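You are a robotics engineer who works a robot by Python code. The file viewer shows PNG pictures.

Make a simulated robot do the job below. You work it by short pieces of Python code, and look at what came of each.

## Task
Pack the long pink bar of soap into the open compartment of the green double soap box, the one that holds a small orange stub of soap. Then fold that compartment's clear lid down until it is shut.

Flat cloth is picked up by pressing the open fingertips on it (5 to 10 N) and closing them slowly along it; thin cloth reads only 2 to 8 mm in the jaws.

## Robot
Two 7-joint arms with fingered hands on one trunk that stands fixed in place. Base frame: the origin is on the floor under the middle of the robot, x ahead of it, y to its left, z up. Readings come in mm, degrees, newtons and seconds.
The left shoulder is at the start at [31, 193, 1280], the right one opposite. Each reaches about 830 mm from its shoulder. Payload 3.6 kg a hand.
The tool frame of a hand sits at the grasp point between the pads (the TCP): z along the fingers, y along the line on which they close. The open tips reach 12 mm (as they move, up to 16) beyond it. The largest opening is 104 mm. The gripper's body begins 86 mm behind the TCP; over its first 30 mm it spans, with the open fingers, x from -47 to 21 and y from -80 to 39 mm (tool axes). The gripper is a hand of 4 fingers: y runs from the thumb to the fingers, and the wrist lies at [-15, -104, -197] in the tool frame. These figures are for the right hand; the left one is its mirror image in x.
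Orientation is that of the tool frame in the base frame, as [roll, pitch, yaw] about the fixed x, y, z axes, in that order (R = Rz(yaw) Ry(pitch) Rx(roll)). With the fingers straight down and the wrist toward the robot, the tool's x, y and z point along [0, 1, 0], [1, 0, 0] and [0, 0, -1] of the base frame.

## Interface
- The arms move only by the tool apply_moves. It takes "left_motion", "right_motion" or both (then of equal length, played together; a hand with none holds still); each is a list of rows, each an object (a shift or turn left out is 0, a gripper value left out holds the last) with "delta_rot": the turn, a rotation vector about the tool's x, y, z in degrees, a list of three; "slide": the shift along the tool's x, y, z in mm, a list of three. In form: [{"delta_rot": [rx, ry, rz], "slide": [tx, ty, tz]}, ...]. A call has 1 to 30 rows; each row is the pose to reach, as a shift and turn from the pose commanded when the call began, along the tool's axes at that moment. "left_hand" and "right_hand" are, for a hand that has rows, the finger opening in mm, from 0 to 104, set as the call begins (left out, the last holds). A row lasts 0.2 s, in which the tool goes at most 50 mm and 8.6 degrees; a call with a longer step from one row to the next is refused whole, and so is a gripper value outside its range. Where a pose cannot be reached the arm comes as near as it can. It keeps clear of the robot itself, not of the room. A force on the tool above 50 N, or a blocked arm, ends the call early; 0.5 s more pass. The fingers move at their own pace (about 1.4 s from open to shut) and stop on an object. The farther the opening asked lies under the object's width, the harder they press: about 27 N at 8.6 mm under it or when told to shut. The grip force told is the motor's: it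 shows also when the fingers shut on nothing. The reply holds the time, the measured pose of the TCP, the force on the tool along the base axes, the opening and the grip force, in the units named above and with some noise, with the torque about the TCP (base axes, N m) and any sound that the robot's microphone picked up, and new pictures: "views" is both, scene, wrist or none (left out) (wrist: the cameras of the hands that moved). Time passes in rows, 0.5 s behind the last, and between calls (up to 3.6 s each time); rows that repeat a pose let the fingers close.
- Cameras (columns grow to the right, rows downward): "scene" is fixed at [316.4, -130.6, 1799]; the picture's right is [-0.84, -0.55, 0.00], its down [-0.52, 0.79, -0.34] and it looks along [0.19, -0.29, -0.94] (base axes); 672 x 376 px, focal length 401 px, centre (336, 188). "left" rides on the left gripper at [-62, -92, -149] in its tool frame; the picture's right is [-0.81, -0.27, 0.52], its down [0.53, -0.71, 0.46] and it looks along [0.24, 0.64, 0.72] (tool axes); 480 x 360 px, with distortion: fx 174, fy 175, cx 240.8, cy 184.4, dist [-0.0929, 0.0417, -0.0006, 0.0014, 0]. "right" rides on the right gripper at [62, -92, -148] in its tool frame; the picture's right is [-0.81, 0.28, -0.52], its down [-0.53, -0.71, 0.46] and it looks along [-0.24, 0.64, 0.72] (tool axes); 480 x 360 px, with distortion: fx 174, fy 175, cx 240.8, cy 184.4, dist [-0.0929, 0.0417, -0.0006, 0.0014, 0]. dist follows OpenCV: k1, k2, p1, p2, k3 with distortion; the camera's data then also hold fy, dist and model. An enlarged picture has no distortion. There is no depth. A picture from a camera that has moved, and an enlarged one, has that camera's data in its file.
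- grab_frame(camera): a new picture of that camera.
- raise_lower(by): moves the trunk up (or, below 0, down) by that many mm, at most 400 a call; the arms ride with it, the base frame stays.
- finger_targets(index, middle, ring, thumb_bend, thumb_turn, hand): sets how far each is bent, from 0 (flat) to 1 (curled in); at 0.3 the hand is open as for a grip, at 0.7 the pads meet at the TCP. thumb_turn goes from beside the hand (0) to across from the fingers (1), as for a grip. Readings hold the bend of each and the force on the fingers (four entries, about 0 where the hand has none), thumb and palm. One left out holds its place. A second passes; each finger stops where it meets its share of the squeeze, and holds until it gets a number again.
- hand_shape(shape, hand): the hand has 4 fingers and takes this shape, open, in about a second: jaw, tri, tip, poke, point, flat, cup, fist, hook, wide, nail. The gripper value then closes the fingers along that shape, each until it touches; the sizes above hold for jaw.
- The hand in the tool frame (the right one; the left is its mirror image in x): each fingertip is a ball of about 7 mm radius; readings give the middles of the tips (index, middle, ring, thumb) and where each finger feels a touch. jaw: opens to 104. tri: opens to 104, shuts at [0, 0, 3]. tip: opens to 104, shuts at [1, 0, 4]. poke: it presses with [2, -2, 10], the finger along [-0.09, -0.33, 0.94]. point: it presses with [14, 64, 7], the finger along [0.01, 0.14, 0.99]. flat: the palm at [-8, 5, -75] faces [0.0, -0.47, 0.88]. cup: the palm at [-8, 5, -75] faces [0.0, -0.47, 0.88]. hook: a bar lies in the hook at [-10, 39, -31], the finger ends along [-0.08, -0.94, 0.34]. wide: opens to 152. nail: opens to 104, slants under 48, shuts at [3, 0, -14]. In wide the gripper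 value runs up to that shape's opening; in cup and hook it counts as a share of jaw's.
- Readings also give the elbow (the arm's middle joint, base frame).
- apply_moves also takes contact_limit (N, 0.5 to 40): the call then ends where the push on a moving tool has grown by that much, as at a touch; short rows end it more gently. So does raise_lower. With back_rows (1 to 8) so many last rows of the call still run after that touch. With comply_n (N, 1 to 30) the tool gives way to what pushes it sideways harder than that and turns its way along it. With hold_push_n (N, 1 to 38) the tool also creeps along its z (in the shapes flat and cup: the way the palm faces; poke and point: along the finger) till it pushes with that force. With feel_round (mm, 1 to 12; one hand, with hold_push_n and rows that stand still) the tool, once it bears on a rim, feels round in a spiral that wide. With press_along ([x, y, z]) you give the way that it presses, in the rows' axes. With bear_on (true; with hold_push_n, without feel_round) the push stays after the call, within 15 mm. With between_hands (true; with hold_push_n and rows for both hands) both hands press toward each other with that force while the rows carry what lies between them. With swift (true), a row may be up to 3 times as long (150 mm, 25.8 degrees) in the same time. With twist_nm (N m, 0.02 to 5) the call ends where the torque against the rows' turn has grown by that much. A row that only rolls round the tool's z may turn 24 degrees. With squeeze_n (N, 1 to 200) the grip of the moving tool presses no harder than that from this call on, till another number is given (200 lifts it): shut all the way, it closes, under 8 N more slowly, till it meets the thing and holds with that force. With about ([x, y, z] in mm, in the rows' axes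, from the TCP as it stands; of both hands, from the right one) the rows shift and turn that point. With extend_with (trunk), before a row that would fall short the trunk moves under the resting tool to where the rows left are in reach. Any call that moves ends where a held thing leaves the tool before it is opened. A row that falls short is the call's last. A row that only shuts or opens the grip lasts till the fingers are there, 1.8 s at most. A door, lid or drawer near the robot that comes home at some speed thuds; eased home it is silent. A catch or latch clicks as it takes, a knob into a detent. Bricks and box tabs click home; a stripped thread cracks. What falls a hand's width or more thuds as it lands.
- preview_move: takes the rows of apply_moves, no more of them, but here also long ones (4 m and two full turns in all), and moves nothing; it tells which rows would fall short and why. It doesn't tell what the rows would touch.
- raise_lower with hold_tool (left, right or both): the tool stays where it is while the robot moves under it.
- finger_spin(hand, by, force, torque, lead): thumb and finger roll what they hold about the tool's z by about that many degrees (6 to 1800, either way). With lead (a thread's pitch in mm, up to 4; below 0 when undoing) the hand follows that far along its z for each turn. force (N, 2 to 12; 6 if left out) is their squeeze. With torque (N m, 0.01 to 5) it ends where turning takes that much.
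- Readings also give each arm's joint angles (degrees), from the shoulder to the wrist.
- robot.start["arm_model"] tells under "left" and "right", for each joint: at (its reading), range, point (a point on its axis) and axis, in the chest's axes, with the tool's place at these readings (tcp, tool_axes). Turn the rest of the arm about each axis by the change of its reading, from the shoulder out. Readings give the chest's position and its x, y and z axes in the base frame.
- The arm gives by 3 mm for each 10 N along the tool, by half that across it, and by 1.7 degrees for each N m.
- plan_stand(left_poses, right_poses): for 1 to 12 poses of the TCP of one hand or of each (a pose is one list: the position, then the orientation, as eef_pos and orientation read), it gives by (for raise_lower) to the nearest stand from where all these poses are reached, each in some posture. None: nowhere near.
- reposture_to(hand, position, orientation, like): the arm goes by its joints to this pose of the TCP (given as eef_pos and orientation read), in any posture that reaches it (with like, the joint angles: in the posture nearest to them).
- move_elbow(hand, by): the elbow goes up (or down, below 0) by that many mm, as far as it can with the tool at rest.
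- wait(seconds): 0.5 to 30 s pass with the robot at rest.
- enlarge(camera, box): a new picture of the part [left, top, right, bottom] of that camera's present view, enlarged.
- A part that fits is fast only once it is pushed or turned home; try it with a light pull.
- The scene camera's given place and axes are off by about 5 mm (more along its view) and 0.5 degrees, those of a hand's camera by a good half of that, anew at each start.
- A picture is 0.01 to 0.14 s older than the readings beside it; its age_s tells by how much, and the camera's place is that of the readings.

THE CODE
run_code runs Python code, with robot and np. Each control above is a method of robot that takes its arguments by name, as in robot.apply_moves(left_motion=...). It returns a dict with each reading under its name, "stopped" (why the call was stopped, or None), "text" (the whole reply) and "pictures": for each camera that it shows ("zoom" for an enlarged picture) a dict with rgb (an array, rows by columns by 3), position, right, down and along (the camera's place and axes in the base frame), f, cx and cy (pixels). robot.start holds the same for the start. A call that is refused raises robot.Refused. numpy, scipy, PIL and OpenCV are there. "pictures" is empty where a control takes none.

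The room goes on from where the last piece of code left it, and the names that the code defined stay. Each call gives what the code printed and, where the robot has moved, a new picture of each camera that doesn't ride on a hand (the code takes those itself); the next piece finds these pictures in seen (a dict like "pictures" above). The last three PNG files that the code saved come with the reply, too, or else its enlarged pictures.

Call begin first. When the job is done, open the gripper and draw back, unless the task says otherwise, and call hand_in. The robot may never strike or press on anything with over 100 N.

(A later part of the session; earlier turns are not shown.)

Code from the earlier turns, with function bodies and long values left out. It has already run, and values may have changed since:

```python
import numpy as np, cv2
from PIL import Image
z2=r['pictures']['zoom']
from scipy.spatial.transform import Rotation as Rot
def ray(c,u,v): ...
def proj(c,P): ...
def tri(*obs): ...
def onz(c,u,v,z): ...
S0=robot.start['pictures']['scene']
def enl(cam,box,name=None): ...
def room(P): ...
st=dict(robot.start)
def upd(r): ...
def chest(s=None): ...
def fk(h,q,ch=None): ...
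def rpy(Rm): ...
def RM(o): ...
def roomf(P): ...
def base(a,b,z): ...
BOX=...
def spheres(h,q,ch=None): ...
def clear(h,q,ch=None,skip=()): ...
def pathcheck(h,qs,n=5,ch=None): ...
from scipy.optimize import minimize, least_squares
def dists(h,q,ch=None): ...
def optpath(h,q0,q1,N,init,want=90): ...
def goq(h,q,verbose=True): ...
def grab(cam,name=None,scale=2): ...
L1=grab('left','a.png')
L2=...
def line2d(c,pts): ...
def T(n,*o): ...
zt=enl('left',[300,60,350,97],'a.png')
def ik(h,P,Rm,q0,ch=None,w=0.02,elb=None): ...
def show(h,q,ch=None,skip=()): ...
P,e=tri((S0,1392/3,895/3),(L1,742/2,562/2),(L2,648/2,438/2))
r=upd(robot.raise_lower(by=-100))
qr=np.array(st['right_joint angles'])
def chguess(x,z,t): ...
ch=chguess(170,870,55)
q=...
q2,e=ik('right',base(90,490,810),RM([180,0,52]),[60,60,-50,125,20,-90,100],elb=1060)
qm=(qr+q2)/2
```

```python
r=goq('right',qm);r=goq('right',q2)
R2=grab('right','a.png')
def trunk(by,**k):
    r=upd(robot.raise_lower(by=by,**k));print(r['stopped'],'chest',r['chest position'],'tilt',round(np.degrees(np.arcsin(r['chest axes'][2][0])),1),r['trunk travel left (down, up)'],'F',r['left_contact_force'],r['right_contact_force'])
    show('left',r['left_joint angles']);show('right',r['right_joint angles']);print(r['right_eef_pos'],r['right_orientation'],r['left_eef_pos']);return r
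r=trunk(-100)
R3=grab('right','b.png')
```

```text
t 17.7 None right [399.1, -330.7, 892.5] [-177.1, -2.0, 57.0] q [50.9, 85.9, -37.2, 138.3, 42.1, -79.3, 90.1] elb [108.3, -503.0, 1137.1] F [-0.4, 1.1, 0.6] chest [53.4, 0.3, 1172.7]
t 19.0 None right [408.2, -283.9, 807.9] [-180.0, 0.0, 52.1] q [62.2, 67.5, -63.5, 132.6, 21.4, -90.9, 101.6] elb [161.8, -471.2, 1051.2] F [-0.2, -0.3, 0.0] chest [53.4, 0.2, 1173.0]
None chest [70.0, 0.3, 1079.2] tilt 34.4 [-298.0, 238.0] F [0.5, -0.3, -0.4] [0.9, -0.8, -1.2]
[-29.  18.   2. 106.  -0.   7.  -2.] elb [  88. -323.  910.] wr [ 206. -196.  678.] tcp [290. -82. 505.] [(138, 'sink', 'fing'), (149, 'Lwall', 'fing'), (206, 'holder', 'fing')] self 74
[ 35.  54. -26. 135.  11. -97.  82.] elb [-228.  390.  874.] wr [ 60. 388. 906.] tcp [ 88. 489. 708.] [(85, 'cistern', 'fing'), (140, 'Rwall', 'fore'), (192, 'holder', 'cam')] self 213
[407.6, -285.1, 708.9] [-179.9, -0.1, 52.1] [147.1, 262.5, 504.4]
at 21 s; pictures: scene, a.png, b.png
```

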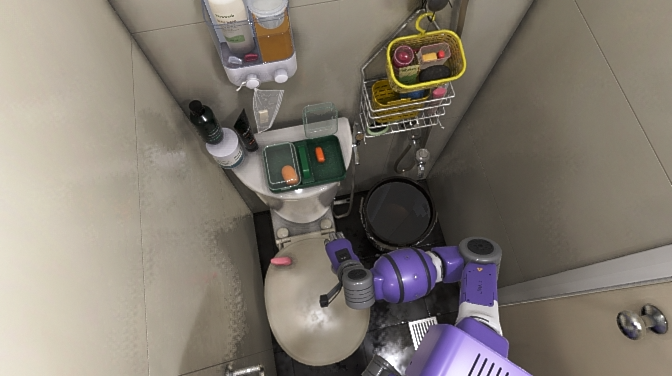

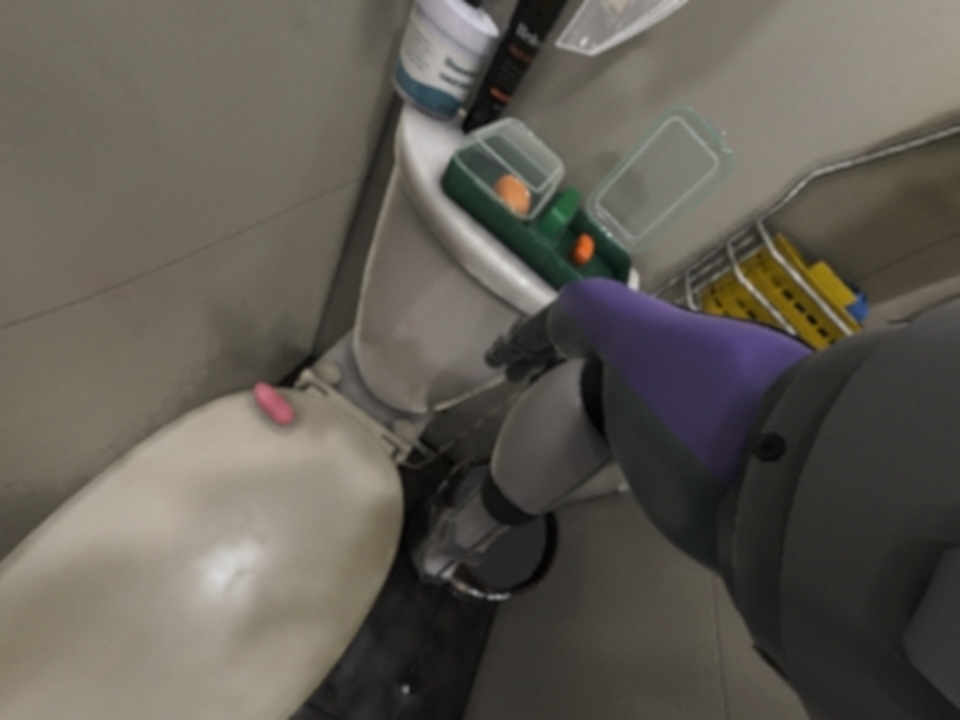

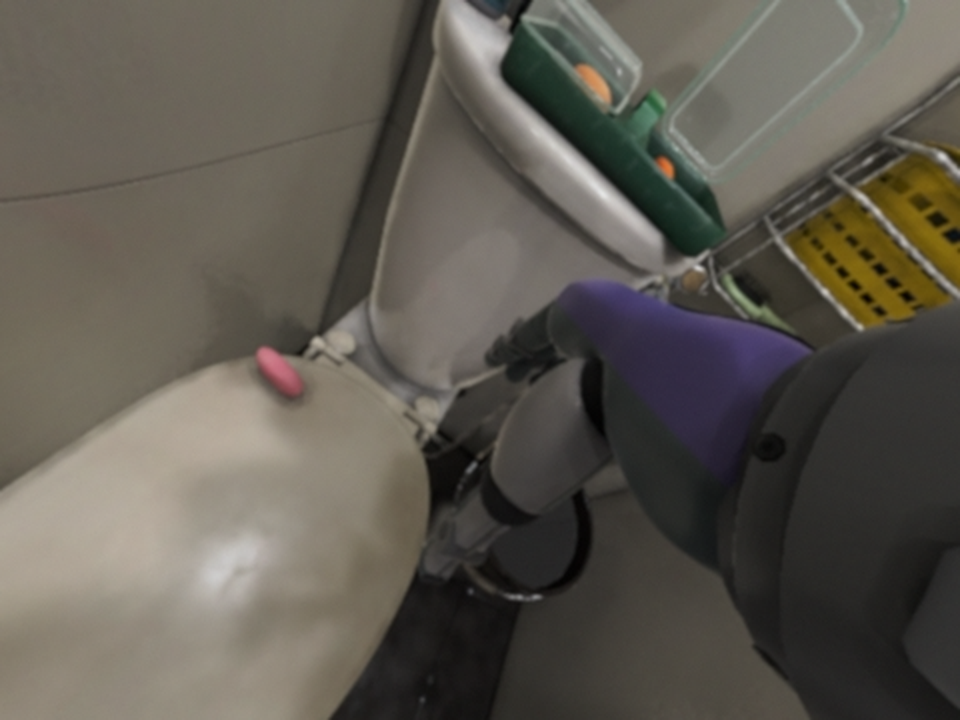

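```python
r=trunk(-100)
R4=grab('right','a.png');grab('left','b.png')
for ez in (1000,900,800,700):
    q,e=ik('right',np.array([596,-224,436.]),RM([180,0,33]),st['right_joint angles'],elb=ez);print(round(e,1),end=' ');show('right',q,None,('toilet','cistern'))
```

```text
None chest [93.5, -0.0, 982.1] tilt 39.6 [-198.0, 338.0] F [0.4, 0.9, -0.6] [0.0, -0.1, -0.1]
[-26.  17.   3. 105.  -1.  10.  -2.] elb [  95. -309.  821.] wr [ 207. -196.  579.] tcp [290. -82. 406.] [(137, 'sink', 'fing'), (148, 'Lwall', 'fing'), (209, 'holder', 'upper')] self 69
[ 26.  30.  -5. 139.  -2. -98.  56.] elb [-193.  298.  699.] wr [ 60. 387. 807.] tcp [ 89. 490. 610.] [(85, 'cistern', 'fing'), (173, 'holder', 'cam'), (175, 'Rwall', 'fore')] self 151
[409.0, -283.2, 608.3] [179.9, -0.1, 52.1] [147.7, 263.0, 403.9]
1.5 [ 116.   14. -145.   65.   60.  -54.  141.] elb [108. 461. 875.] wr [269. 475. 635.] tcp [263. 580. 437.] [(28, 'Lwall', 'cam'), (149, 'holder', 'fore'), (214, 'bottles', 'fore')] self 159
0.3 [ 116.   13. -145.   65.   60.  -54.  141.] elb [108. 460. 873.] wr [270. 475. 634.] tcp [263. 580. 436.] [(27, 'Lwall', 'cam'), (149, 'holder', 'fore'), (214, 'bottles', 'fore')] self 159
0.0 [ 94.  26. -96.  65.  29. -73. 121.] elb [ 31. 458. 796.] wr [270. 475. 633.] tcp [263. 580. 436.] [(27, 'Lwall', 'cam'), (158, 'holder', 'fore'), (228, 'bottles', 'fore')] self 190
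0.0 [ 64.  11. -30.  65. -16. -77.  85.] elb [ 16. 352. 699.] wr [270. 475. 633.] tcp [263. 580. 436.] [(27, 'Lwall', 'cam'), (147, 'holder', 'fore'), (243, 'Bwall', 'fing')] self 153
at 23 s; pictures: scene, a.png, b.png
```

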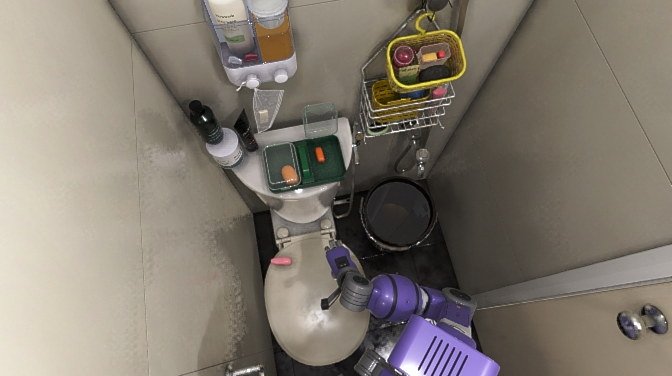

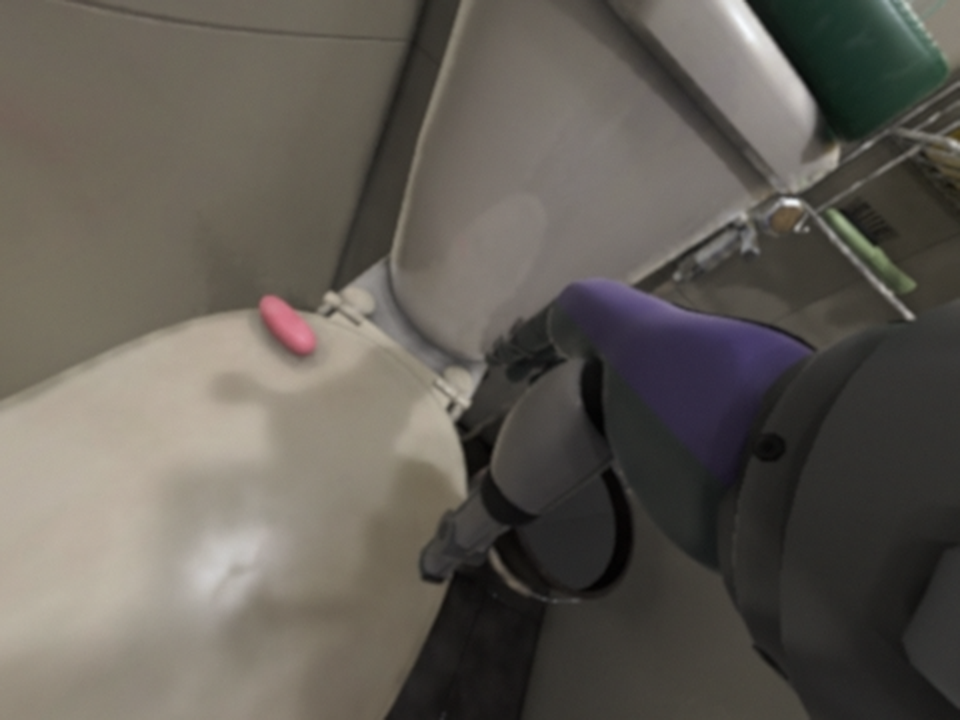

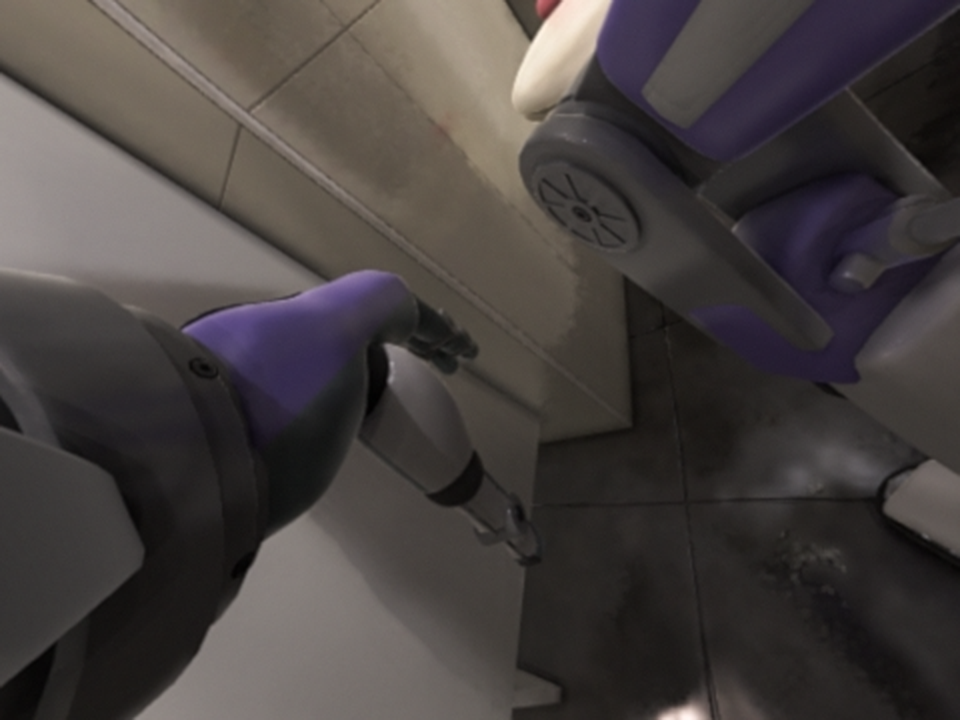

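```python
CMD={}
def pose(h='right'): return np.array(st[h+'_eef_pos'],float),RM(st[h+'_orientation'])
def rows_to(P0,R0,wps,step=25,astep=5):
    rows=[];Pa,Ra=P0,R0
    for P,Rm in wps:
        rv=Rot.from_matrix(Ra.T@Rm).as_rotvec()
        n=max(1,int(np.ceil(max(np.linalg.norm(P-Pa)/step,np.degrees(np.linalg.norm(rv))/astep))))
        for i in range(1,n+1):
            Pi=Pa+(P-Pa)*i/n;Ri=Ra@Rot.from_rotvec(rv*i/n).as_matrix()
            rows.append({'slide':[float(x) for x in R0.T@(Pi-P0)],'delta_rot':[float(x) for x in np.degrees(Rot.from_matrix(R0.T@Ri).as_rotvec())]})
        Pa,Ra=P,Rm
    return rows
def rep(r,h='right'):
    print('t',r['clock'],'stop:',r['stopped'],'pos',r[h+'_eef_pos'],roomf(r[h+'_eef_pos']).round(1),r[h+'_orientation'],'F',r[h+'_contact_force'],'open',r[h+'_opening'],'gf',r[h+'_gripper_force'],'ff',r[h+'_finger forces'],{k:v for k,v in r.items() if 'sound' in k or 'heard' in k})
def mv(P,o=None,h='right',step=25,astep=5,hold=1,wps=None,grip=None,pre=False,**k):
    P0,R0=pose(h)
    if wps is None: wps=[(np.array(P,float),R0 if o is None else (RM(o) if np.shape(o)==(3,) else o))]
    rows=rows_to(P0,R0,wps,step,astep);rows+=[rows[-1]]*hold
    if pre: return robot.preview_move(**{h+'_motion':rows})['text']
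    kw={h+'_motion':rows}
    if grip is not None: kw[h+'_hand']=grip
    r=upd(robot.apply_moves(**kw,**k));rep(r,h);return r
q,e=ik('right',base(200,540,580),RM([180,0,42]),st['right_joint angles'],elb=830);show('right',q)
pathcheck('right',[st['right_joint angles'],q],4)
r=goq('right',q)
for s in ('tip','nail','tri'):
    r=upd(robot.hand_shape(shape=s,hand='right'));print(s,r['right_fingertips'],r['right_opening'])
    r=upd(robot.apply_moves(right_motion=[{}]*3,right_hand=28));print(s,r['right_fingertips'],r['right_opening'])
    grab('right',s+'.png')
```

```text
[ 89.  49. -76. 112.  24. -96. 110.] elb [-89. 491. 827.] wr [190. 435. 777.] tcp [200. 540. 580.] [(36, 'cistern', 'fing'), (103, 'Lwall', 'cam'), (141, 'holder', 'fore')] self 226
[ 47.  37. -29. 130.   6. -98.  74.] elb [ 168. -367.  716.] wr [ 368. -177.  804.] tcp [ 468. -194.  604.] [(102, 'cistern', 'fing'), (102, 'holder', 'cam')]
[ 68.  43. -53. 121.  15. -97.  92.] elb [ 240. -388.  762.] wr [ 405. -152.  792.] tcp [ 497. -177.  590.] [(86, 'holder', 'cam'), (94, 'cistern', 'fing')]
[ 89.  49. -76. 112.  24. -96. 110.] elb [ 284. -410.  827.] wr [ 442. -173.  777.] tcp [ 523. -240.  580.] [(36, 'cistern', 'fing'), (103, 'Lwall', 'cam')]

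t 25.0 None right [522.7, -241.0, 580.2] [-179.8, -0.3, 42.2] q [85.3, 48.8, -72.1, 111.9, 22.6, -96.3, 107.5] elb [275.8, -410.4, 817.6] F [0.4, -0.7, 0.0] chest [92.8, -0.4, 982.0]
tip [[0.7, 58.2, 2.8], [-8.7, -2.9, -45.8], [-25.6, -6.5, -54.1], [-0.5, -59.0, 1.7]] 103.5
tip [[0.1, 20.8, 3.9], [-8.9, -4.1, -46.9], [-25.1, -6.7, -56.5], [-0.7, -21.0, 2.6]] 26.3
nail [[-0.3, 55.2, 3.4], [-8.9, -4.1, -46.9], [-25.1, -6.7, -56.5], [0.3, -58.0, 2.7]] 94.5
nail [[2.0, 20.9, -14.0], [-8.9, -4.1, -46.9], [-24.9, -6.5, -55.3], [2.7, -21.8, -14.6]] 28.3
tri [[8.3, 55.9, 3.6], [-9.9, 55.8, 3.7], [-24.9, -6.5, -55.3], [1.1, -58.4, 2.1]] 97.5
tri [[8.9, 20.7, 4.1], [-9.3, 21.5, 4.3], [-24.9, -6.5, -55.3], [0.0, -21.9, 3.7]] 28.3
at 35 s; pictures: scene, tip.png, nail.png, tri.png
```

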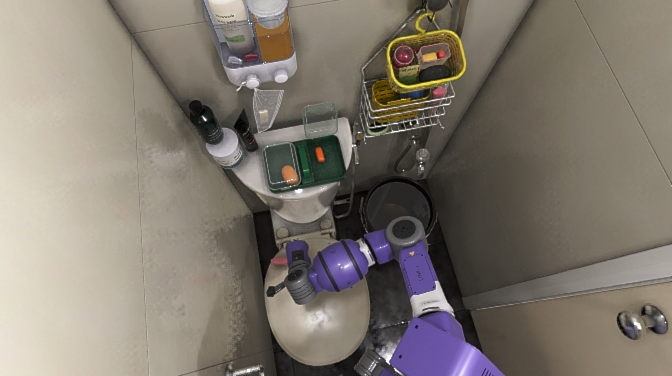

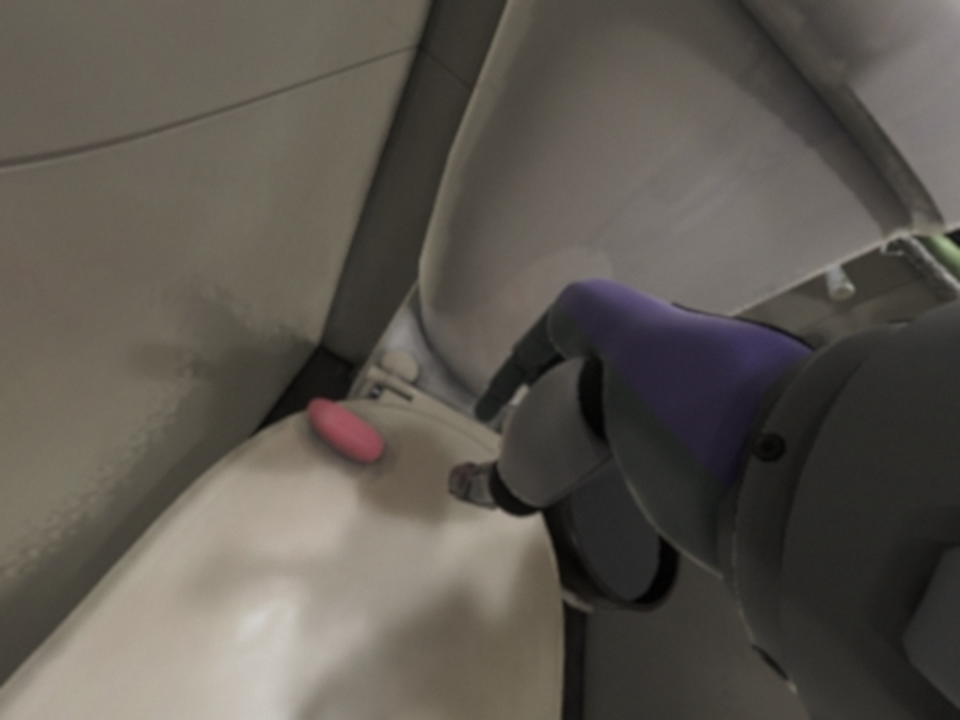

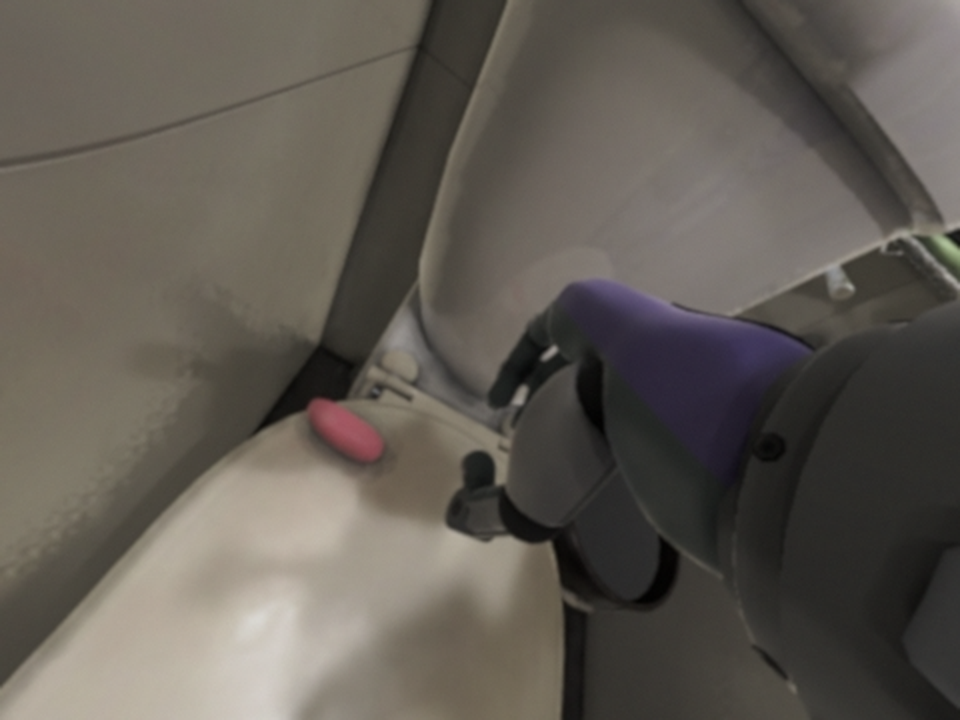

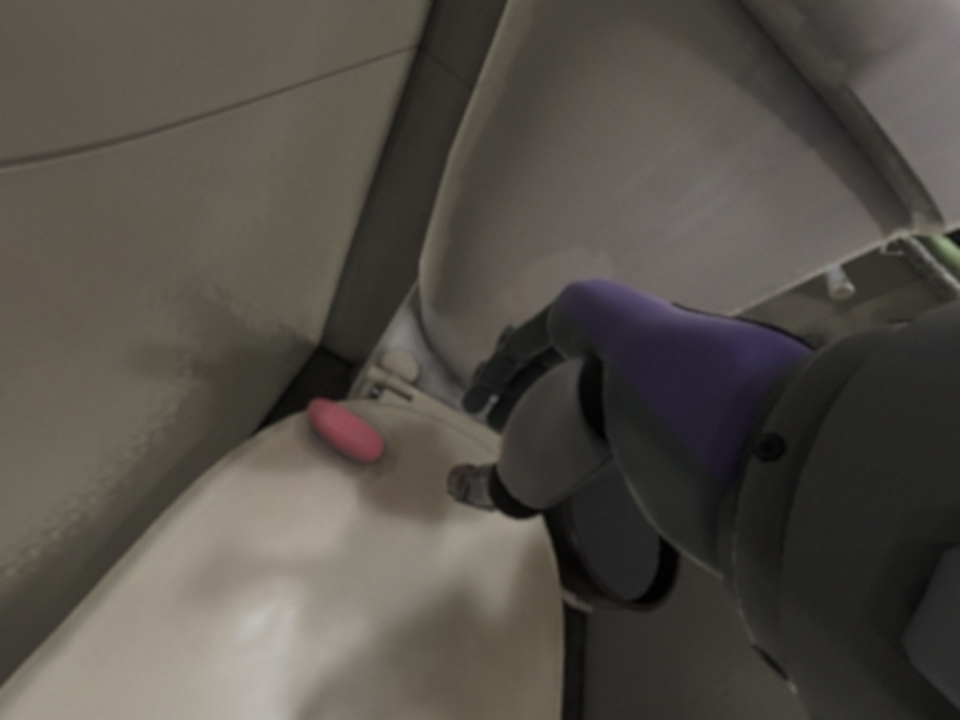

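```python
def zoomat(cam,P,half=30,name=None):
    c=robot.grab_frame(camera=cam)['pictures'][cam];u,v=proj(c,P)[0]
    H,W=c['rgb'].shape[:2];hw=half*W/H
    u=np.clip(u,hw,W-hw);v=np.clip(v,half,H-half)
    return enl(cam,[u-hw,v-half,u+hw,v+half],name)
def pinkmask(z):
    im=cv2.GaussianBlur(z['rgb'],(3,3),0).astype(float);r_,g,b=im[...,0],im[...,1],im[...,2]
    m=((r_-g)/(r_+g+1)>0.13)&((b-g)>-0.05*r_)&(r_>45)
    n,lab,s,_=cv2.connectedComponentsWithStats(m.astype(np.uint8));i=1+np.argmax(s[1:,4])
    c=max(cv2.findContours((lab==i).astype(np.uint8),cv2.RETR_EXTERNAL,cv2.CHAIN_APPROX_NONE)[0],key=len)
    return cv2.convexHull(c)[:,0].astype(float)
SP=np.array([596,-224,436.])
Z=[zoomat('right',SP,32)]
r=mv(base(170,560,500),[180,0,42],grip=56);Z.append(zoomat('right',SP,40))
r=mv(base(245,560,510),[180,0,38]);Z.append(zoomat('right',SP,36))
ims=[]
for z in Z+[zt]:
    im=z['rgb'].copy();cv2.polylines(im,[pinkmask(z).astype(np.int32)],True,(0,255,0),1);ims.append(cv2.resize(im,(480,360)))
Image.fromarray(np.vstack([np.hstack(ims[:2]),np.hstack(ims[2:])])).save('a.png')
show('right',st['right_joint angles'],None,('toilet','cistern'))
```

```text
t 36.4 stop: None pos [516.4, -275.7, 500.8] [170.2 560.1 500.8] [179.7, 0.3, 41.6] F [0.0, -0.4, -0.7] open 53.5 gf 0.1 ff [0.1, 0.0, 0.1, 0.1, 0.0, 0.0] {}
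t 37.8 stop: None pos [568.9, -222.6, 510.8] [244.9 559.7 510.8] [179.9, 0.0, 38.1] F [-0.1, 0.8, -0.2] open 53.6 gf 0.0 ff [0.0, 0.0, 0.0, 0.0, 0.0, 0.1] {}
[ 84.  36. -73.  90.  18. -89. 108.] elb [-35. 464. 783.] wr [245. 454. 709.] tcp [247. 560. 512.] [(50, 'Lwall', 'cam'), (130, 'holder', 'fore'), (216, 'bottles', 'palm')] self 208
at 38 s; pictures: scene, a.png
```

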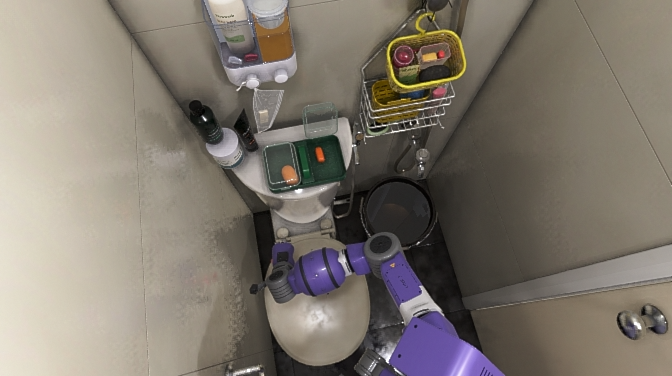

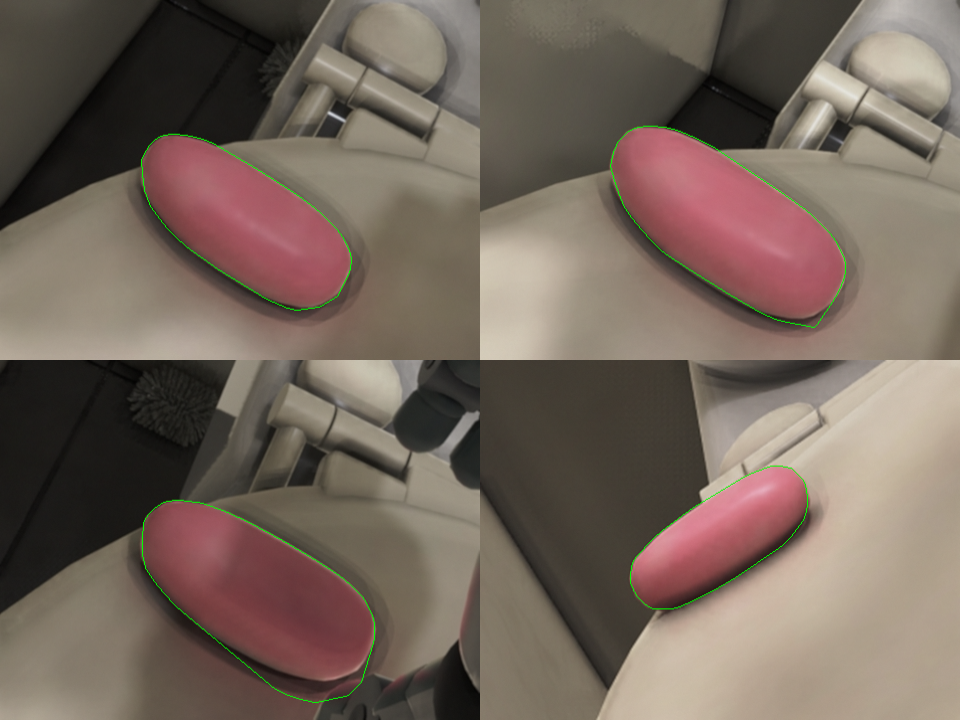

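```python
def pinkmask(z,th=0.2):
    im=cv2.GaussianBlur(z['rgb'],(3,3),0).astype(float);r_,g,b=im[...,0],im[...,1],im[...,2]
    m=((r_-g)/(r_+g+1)>th)&((b-g)>0.02*r_)&(r_>40)
    m=cv2.morphologyEx(m.astype(np.uint8),cv2.MORPH_OPEN,np.ones((3,3),np.uint8))
    n,lab,s,_=cv2.connectedComponentsWithStats(m);i=1+np.argmax(s[1:,4])
    c=max(cv2.findContours((lab==i).astype(np.uint8),cv2.RETR_EXTERNAL,cv2.CHAIN_APPROX_NONE)[0],key=len)
    return cv2.convexHull(c)[:,0].astype(float)
g=np.random.RandomState(0).randn(5000,3);g/=np.linalg.norm(g,axis=1)[:,None]
ang=np.linspace(0,2*np.pi,36,endpoint=False);DIR=np.stack([np.cos(ang),np.sin(ang)])
def sq(a,b,c,n):
    return g/((np.abs(g)**n).sum(1)**(1/n))[:,None]*np.array([a,b,c])
def fitsoap(views,x0,free=None):
    H=[(pinkmask(z)@DIR).max(0) for z in views]
    def pts(x): return sq(*x[4:8])@RM([0,x[8],x[3]]).T+x[:3]
    def res(x):
        P=pts(x);r=[]
        for i,(z,h) in enumerate(zip(views,H)):
            s=np.linalg.norm(x[:3]-z['position'])/z['f'];off=x[9+2*i:11+2*i]
            r+=[((proj(z,P)@DIR).max(0)-h)*s+off@DIR,off*(0.3 if free and i in free else 2)]
        return np.concatenate(r)
    s=least_squares(res,np.r_[x0,np.zeros(2*len(views))],loss='soft_l1',f_scale=0.5,diff_step=None)
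    return s.x,pts(s.x)
x,P=fitsoap(Z+[zt,z2],[596,-224,436,33,35,14,10,2.5,0],free=(3,4));print(x,room(x[:3]))
ims=[]
for z in Z+[zt]:
    im=z['rgb'].copy();cv2.polylines(im,[pinkmask(z).astype(np.int32)],True,(0,255,0),1)
    cv2.polylines(im,[cv2.convexHull(proj(z,P).astype(np.int32))],True,(255,255,0),1);ims.append(cv2.resize(im,(480,360)))
Image.fromarray(np.vstack([np.hstack(ims[:2]),np.hstack(ims[2:])])).save('a.png')
def tipsW(h='right'):
    P0,R0=pose(h);return np.array(st[h+'_fingertips'])@R0.T+P0
def drawtips(z,h='right',name=None,extra=None,scale=2):
    im=cv2.resize(z['rgb'],None,fx=scale,fy=scale,interpolation=cv2.INTER_CUBIC)
    for p in tipsW(h):
        hull=cv2.convexHull(((proj(z,p+7*g[:400])+0.5)*scale-0.5).astype(np.int32));cv2.polylines(im,[hull],True,(0,255,0),1)
    if extra is not None:
        for p in extra: 
            u,v=((proj(z,p)[0]+0.5)*scale-0.5).astype(int);cv2.circle(im,(int(u),int(v)),2,(255,255,0),-1)
    if name: Image.fromarray(im).save(name)
    return im
z=zoomat('right',pose()[0],55);drawtips(z,name='b.png');print(st['right_fingertips'])
```

```text
[ 581.4 -218.   446.3   33.3   33.3   12.4    9.6    2.4   -0.4   -0.6    0.2    1.8    0.3    0.1   -0.9   -2.8   -1.8  -10.   -11.9] [257. 565. 446.]
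[[9.2, 35.0, 3.7], [-8.9, 35.0, 4.1], [-24.9, -6.5, -55.3], [-0.7, -35.2, 3.4]]
at 38 s; pictures: a.png, b.png
```

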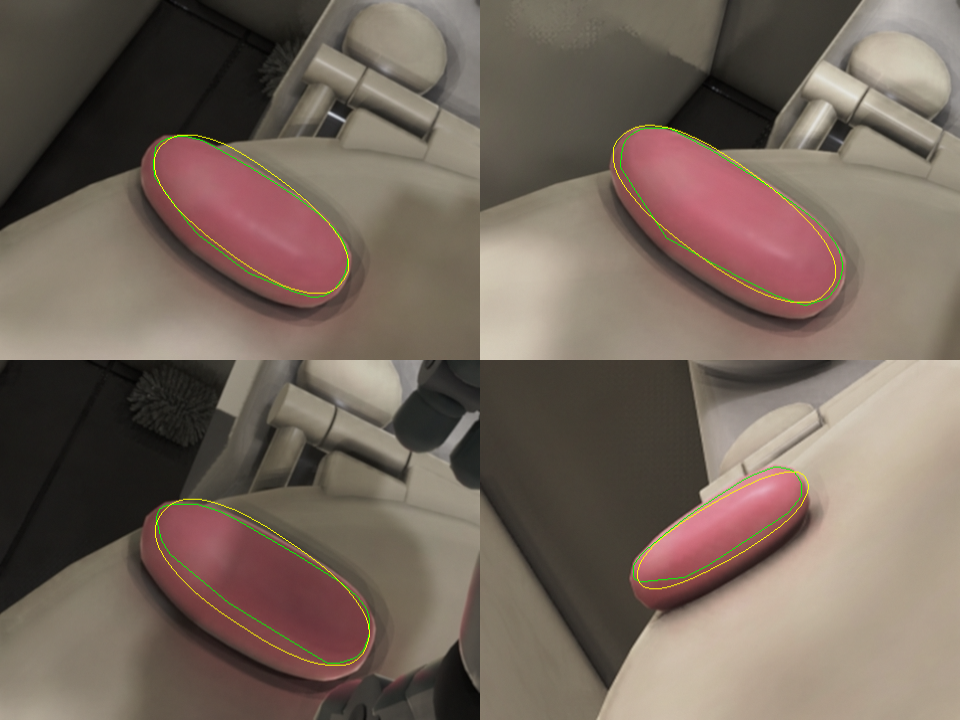

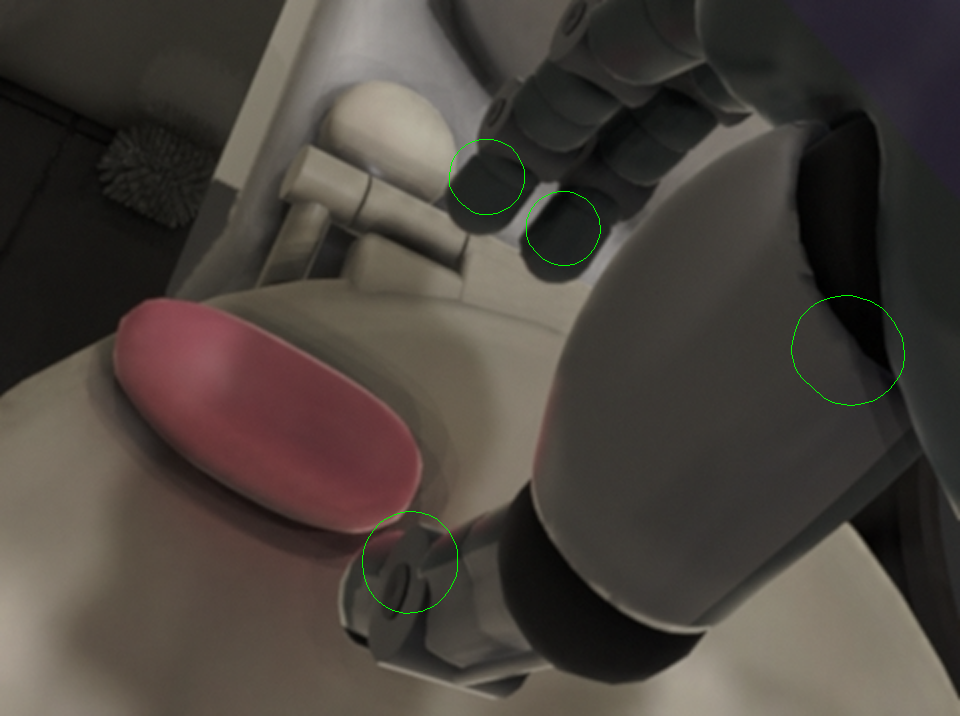

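```python
def pinkmask(z,th=0.185):
    im=cv2.GaussianBlur(z['rgb'],(3,3),0).astype(float);r_,g_,b=im[...,0],im[...,1],im[...,2]
    m=((r_-g_)/(r_+g_+1)>th)&(r_>35)
    m=cv2.morphologyEx(m.astype(np.uint8),cv2.MORPH_OPEN,np.ones((3,3),np.uint8))
    n,lab,s,_=cv2.connectedComponentsWithStats(m);i=1+np.argmax(s[1:,4])
    c=max(cv2.findContours((lab==i).astype(np.uint8),cv2.RETR_EXTERNAL,cv2.CHAIN_APPROX_NONE)[0],key=len)
    return cv2.convexHull(c)[:,0].astype(float)
def fixR(z):
    z=dict(z);z['position']=np.array(z['position'])-2.9*np.array(z['down'])+0.4*np.array(z['right']);return z
ZF=[fixR(a) for a in Z]
x,P=fitsoap(ZF+[zt,z2],[590,-220,440,33,35,14,10,2.5,0],free=(3,4));print(x,room(x[:3]))
ims=[]
for zz in ZF+[zt]:
    im=zz['rgb'].copy();cv2.polylines(im,[pinkmask(zz).astype(np.int32)],True,(0,255,0),1)
    cv2.polylines(im,[cv2.convexHull(proj(zz,P).astype(np.int32))],True,(255,255,0),1);ims.append(cv2.resize(im,(480,360)))
Image.fromarray(np.vstack([np.hstack(ims[:2]),np.hstack(ims[2:])])).save('a.png')
drawtips(fixR(z),name='b.png');
```

```text
[ 583.7 -217.7  444.3   32.7   34.6   13.2   16.     2.6    3.6   -0.4   -0.     2.2    0.1    0.1   -0.    -0.7    1.7   -8.9  -10.7] [259. 567. 444.]
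at 38 s; pictures: a.png, b.png
```

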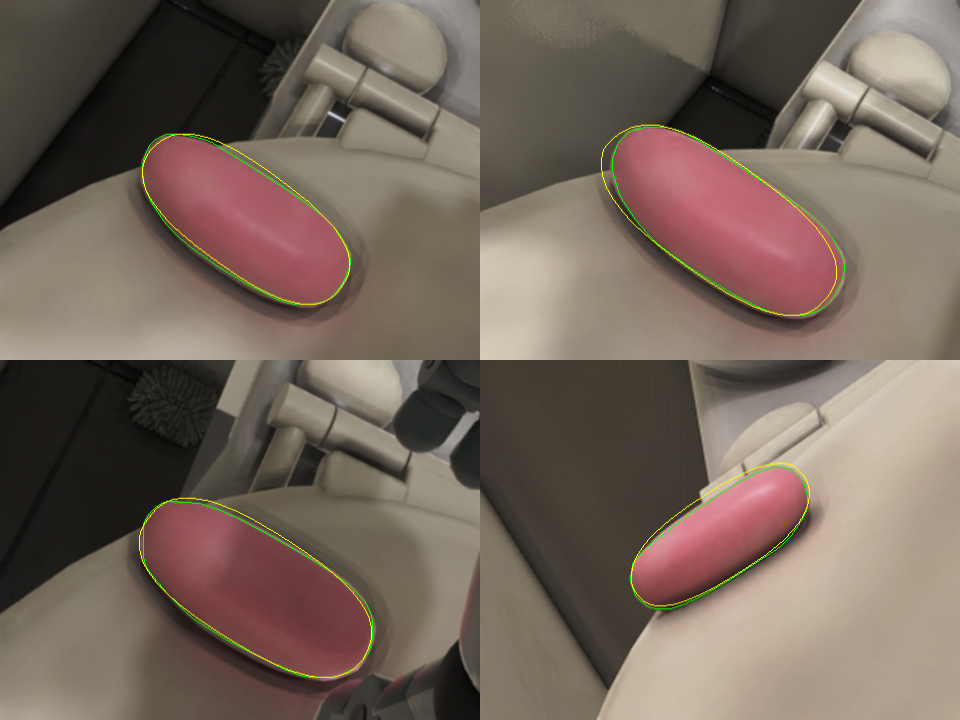

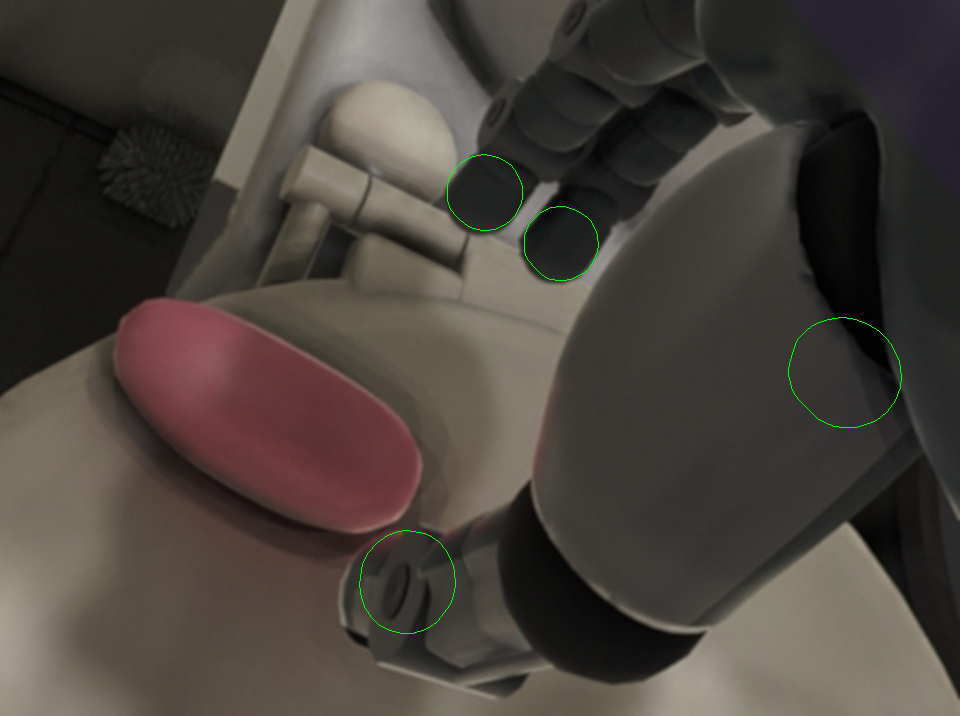

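```python
def fitsoap(views,x0,wts):
    H=[(pinkmask(z)@DIR).max(0) for z in views]
    def pts(x): return sq(*x[4:8])@RM([0,x[8],x[3]]).T+x[:3]
    def res(x):
        P=pts(x);r=[[x[8]*0.3]]
        for i,(z,h) in enumerate(zip(views,H)):
            s=(x[:3]-z['position'])@z['along']/z['f'];off=x[9+2*i:11+2*i]
            r+=[((proj(z,P)@DIR).max(0)-h)*s+off@DIR,off*wts[i]]
        return np.concatenate(r)
    s=least_squares(res,np.r_[x0,np.zeros(2*len(views))])
    print('rms',np.sqrt(np.mean(s.fun**2)))
    return s.x,pts(s.x)
for VV in (ZF,Z):
    x,P=fitsoap(VV+[zt,z2],[590,-220,440,33,35,14,11,2.5,0],[1,1,1,0.15,0.03]);print(x,room(x[:3]))
x,P=fitsoap(ZF+[zt,z2],[590,-220,440,33,35,14,11,2.5,0],[1,1,1,0.15,0.03])
ims=[]
for zz in ZF+[zt]:
    im=zz['rgb'].copy()
    cv2.polylines(im,[cv2.convexHull(proj(zz,P).astype(np.int32))],True,(255,255,0),1);ims.append(cv2.resize(im,(480,360)))
Image.fromarray(np.vstack([np.hstack(ims[:2]),np.hstack(ims[2:])])).save('a.png')
```

```text
rms 0.5506702242239828
[ 583.5 -217.9  444.6   32.8   34.7   13.    15.9    2.6    3.7   -0.9   -0.1    1.7    0.2   -0.2    0.1   -0.7    1.9   -8.9  -10.2] [258. 567. 445.]
rms 0.5560728662999218
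[ 581.1 -217.   443.3   32.7   34.6   13.    15.9    2.6    3.9   -0.8   -0.     1.7    0.2   -0.4    0.1   -2.5    0.3  -10.5  -12.5] [257. 564. 443.]
rms 0.5506702242239828
at 38 s; pictures: a.png
```

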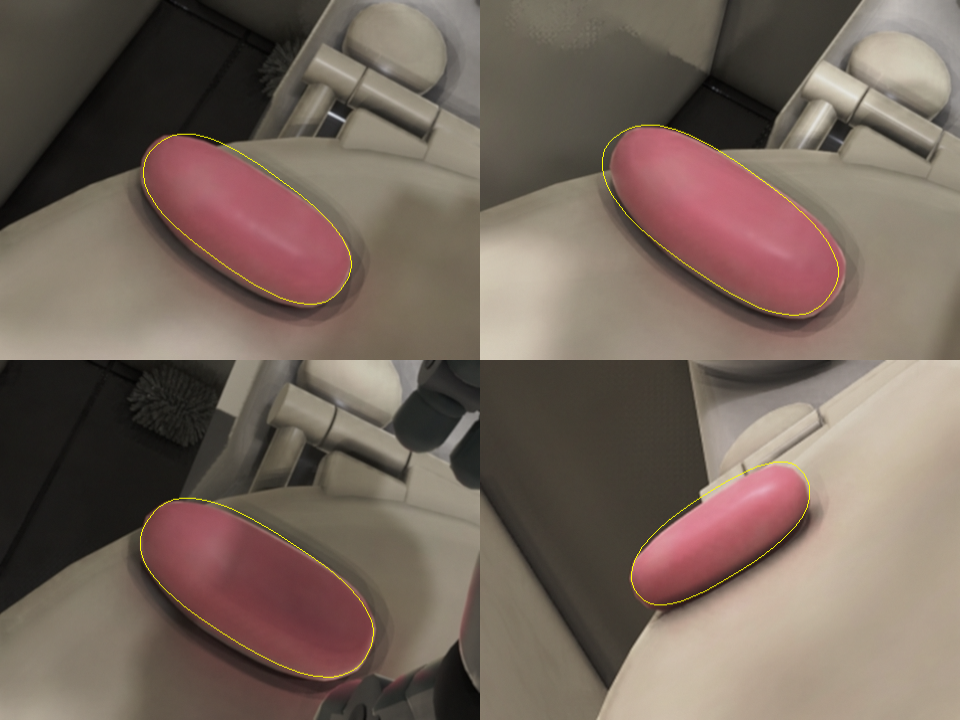

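```python
r=mv([585,-218,478],[180,0,33.5],step=10,hold=2,contact_limit=6)
z=fixR(zoomat('right',pose()[0]+[0,0,-15],50));drawtips(z,name='b.png',extra=[x[:3]]);ZF.append(z)
zs3=enl('scene',[230,235,330,315],'a.png')
show('right',st['right_joint angles'],None,('toilet','cistern'))
```

```text
t 39.8 stop: None pos [585.2, -216.4, 477.6] [260.8 566.8 477.6] [-179.9, 0.2, 33.8] F [-0.4, 0.0, 0.6] open 53.6 gf 0.0 ff [0.0, 0.0, 0.0, 0.1, 0.1, 0.0] {}
[ 84.  30. -74.  78.  18. -85. 110.] elb [ -6. 451. 772.] wr [267. 463. 675.] tcp [260. 568. 478.] [(30, 'Lwall', 'cam'), (137, 'holder', 'fore'), (234, 'bottles', 'palm')] self 198
at 40 s; pictures: scene, b.png, a.png
```

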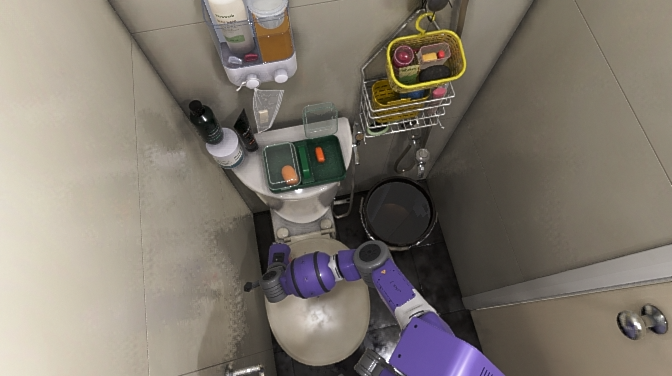

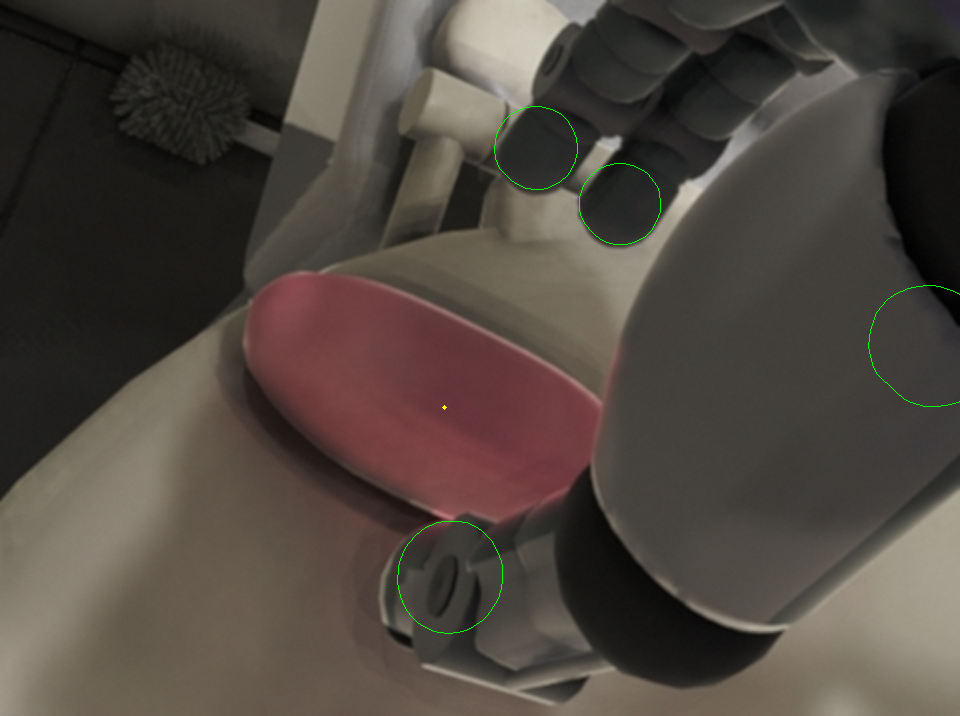

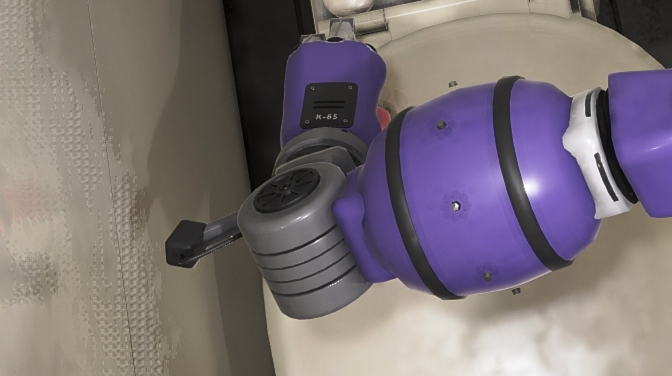

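```python
r=mv([584.5,-217.5,432],[180,0,33.3],step=2.5,hold=0,contact_limit=2.5)
print(r['text'])
z=fixR(zoomat('right',pose()[0],50));drawtips(z,name='b.png',extra=[x[:3]])
```

```text
t 43.9 stop: stopped in row 18 (right hand): the force on the tool changed by as much as was asked; the commanded pose now lies on the row's line, as far along as the tool got pos [585.0, -218.0, 439.6] [259.5 567.8 439.6] [-180.0, -0.3, 33.3] F [0.0, -0.3, -0.2] open 55.2 gf 0.0 ff [0.1, 0.0, 0.1, 0.0, 0.5, 0.0] {}
clock: 43.9
left_eef_pos: [147.2, 263.3, 404.0]
left_orientation: [169.2, -11.4, 73.1]
left_contact_force: [-0.9, -0.3, -0.5]
left_wrist_torque: [0.05, 0.0, -0.02]
left_opening: 104.0
left_gripper_force: 0.0
left_shape: jaw
left_bend: [0.3, 0.3, 0.3, 0.3, 0.97]
left_finger forces: [0.0, 0.1, 0.0, 0.0, 0.1, 0.0]
left_fingertips: [[-6.2, 57.9, 2.3], [11.4, 59.1, 4.2], [27.9, 59.9, -0.4], [-0.6, -59.1, 1.3]]
left_joint angles: [-26.2, 17.1, 2.5, 104.5, -1.1, 10.4, -1.9]
left_elbow: [-150.5, 284.8, 821.1]
right_eef_pos: [585.0, -218.0, 439.6]
right_orientation: [-180.0, -0.3, 33.3]
right_contact_force: [0.0, -0.3, -0.2]
right_wrist_torque: [-0.02, 0.01, 0.0]
right_opening: 55.2
right_gripper_force: 0.0
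right_shape: tri
right_bend: [0.49, 0.49, 0.95, 0.49, 1.0]
right_finger forces: [0.1, 0.0, 0.1, 0.0, 0.5, 0.0]
right_fingertips: [[9.2, 35.0, 3.7], [-8.9, 35.0, 4.1], [-24.9, -6.5, -55.3], [0.8, -35.2, 2.7]]
right_touch: [-, -, -, [-5.7, -38.4, 10.3]]
right_joint angles: [81.5, 26.4, -73.9, 69.4, 14.8, -79.3, 111.3]
right_elbow: [307.7, -307.8, 756.7]
right joints allow a turn about the tool's z of: [50.0, -100.0]
trunk travel left (down, up): [-197.0, 339.0]
chest position: [94.7, -0.0, 982.6]
chest axes: [[0.7706, 0.0, -0.6374], [0.0, 1.0, 0.0], [0.6374, 0.0, 0.7706]]
stopped in row 18 (right hand): the force on the tool changed by as much as was asked; the commanded pose now lies on the row's line, as far along as the tool got
at 44 s; pictures: scene, b.png
```

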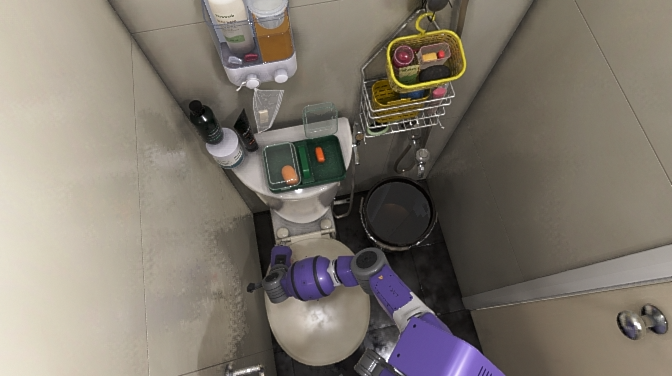

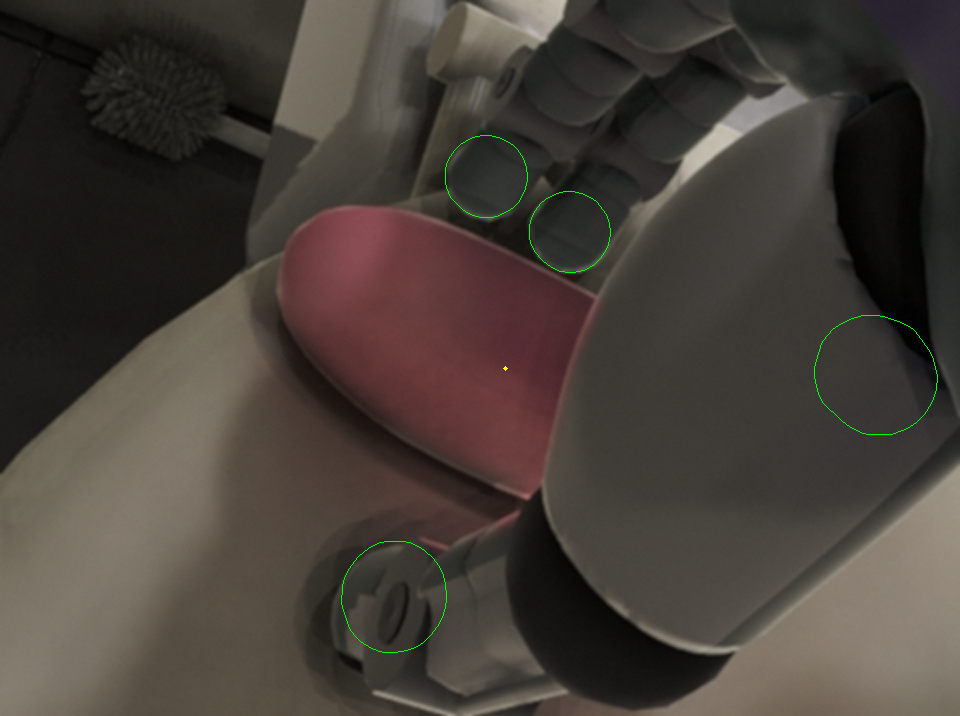

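```python
zg=z
def fitsoap2(views,x0,wts,zb=429.0):
    H=[(pinkmask(z)@DIR).max(0) for z in views]
    def pts(x): return sq(*x[4:8])@RM([0,x[8],x[3]]).T+x[:3]
    def res(x):
        P=pts(x);r=[[x[8]*1,(x[2]-x[6]-zb)*10]]
        for i,(z,h) in enumerate(zip(views,H)):
            s=(x[:3]-z['position'])@z['along']/z['f'];off=x[9+2*i:11+2*i]
            r+=[((proj(z,P)@DIR).max(0)-h)*s+off@DIR,off*wts[i]]
        return np.concatenate(r)
    s=least_squares(res,np.r_[x0,np.zeros(2*len(views))])
    print('rms',np.sqrt(np.mean(s.fun**2)))
    return s.x,pts(s.x)
x,P=fitsoap2(ZF[:3]+[zt],[590,-220,440,33,35,14,11,2.5,0],[1,1,1,0.1]);print(x)
P0,R0=pose();print('in tool',R0.T@(x[:3]-P0))
im=drawtips(zg);cv2.polylines(im,[cv2.convexHull(((proj(zg,P)+.5)*2).astype(np.int32))],True,(255,255,0),1);Image.fromarray(im).save('b.png')
```

```text
rms 0.5874631202228979
[ 583.4 -218.   444.8   33.4   34.5   13.3   15.8    2.6    2.2   -0.9   -0.1    1.6    0.2   -0.3    0.1   -0.7    2.1]
in tool [-1.3 -0.9 -5.2]
at 44 s; pictures: b.png
```

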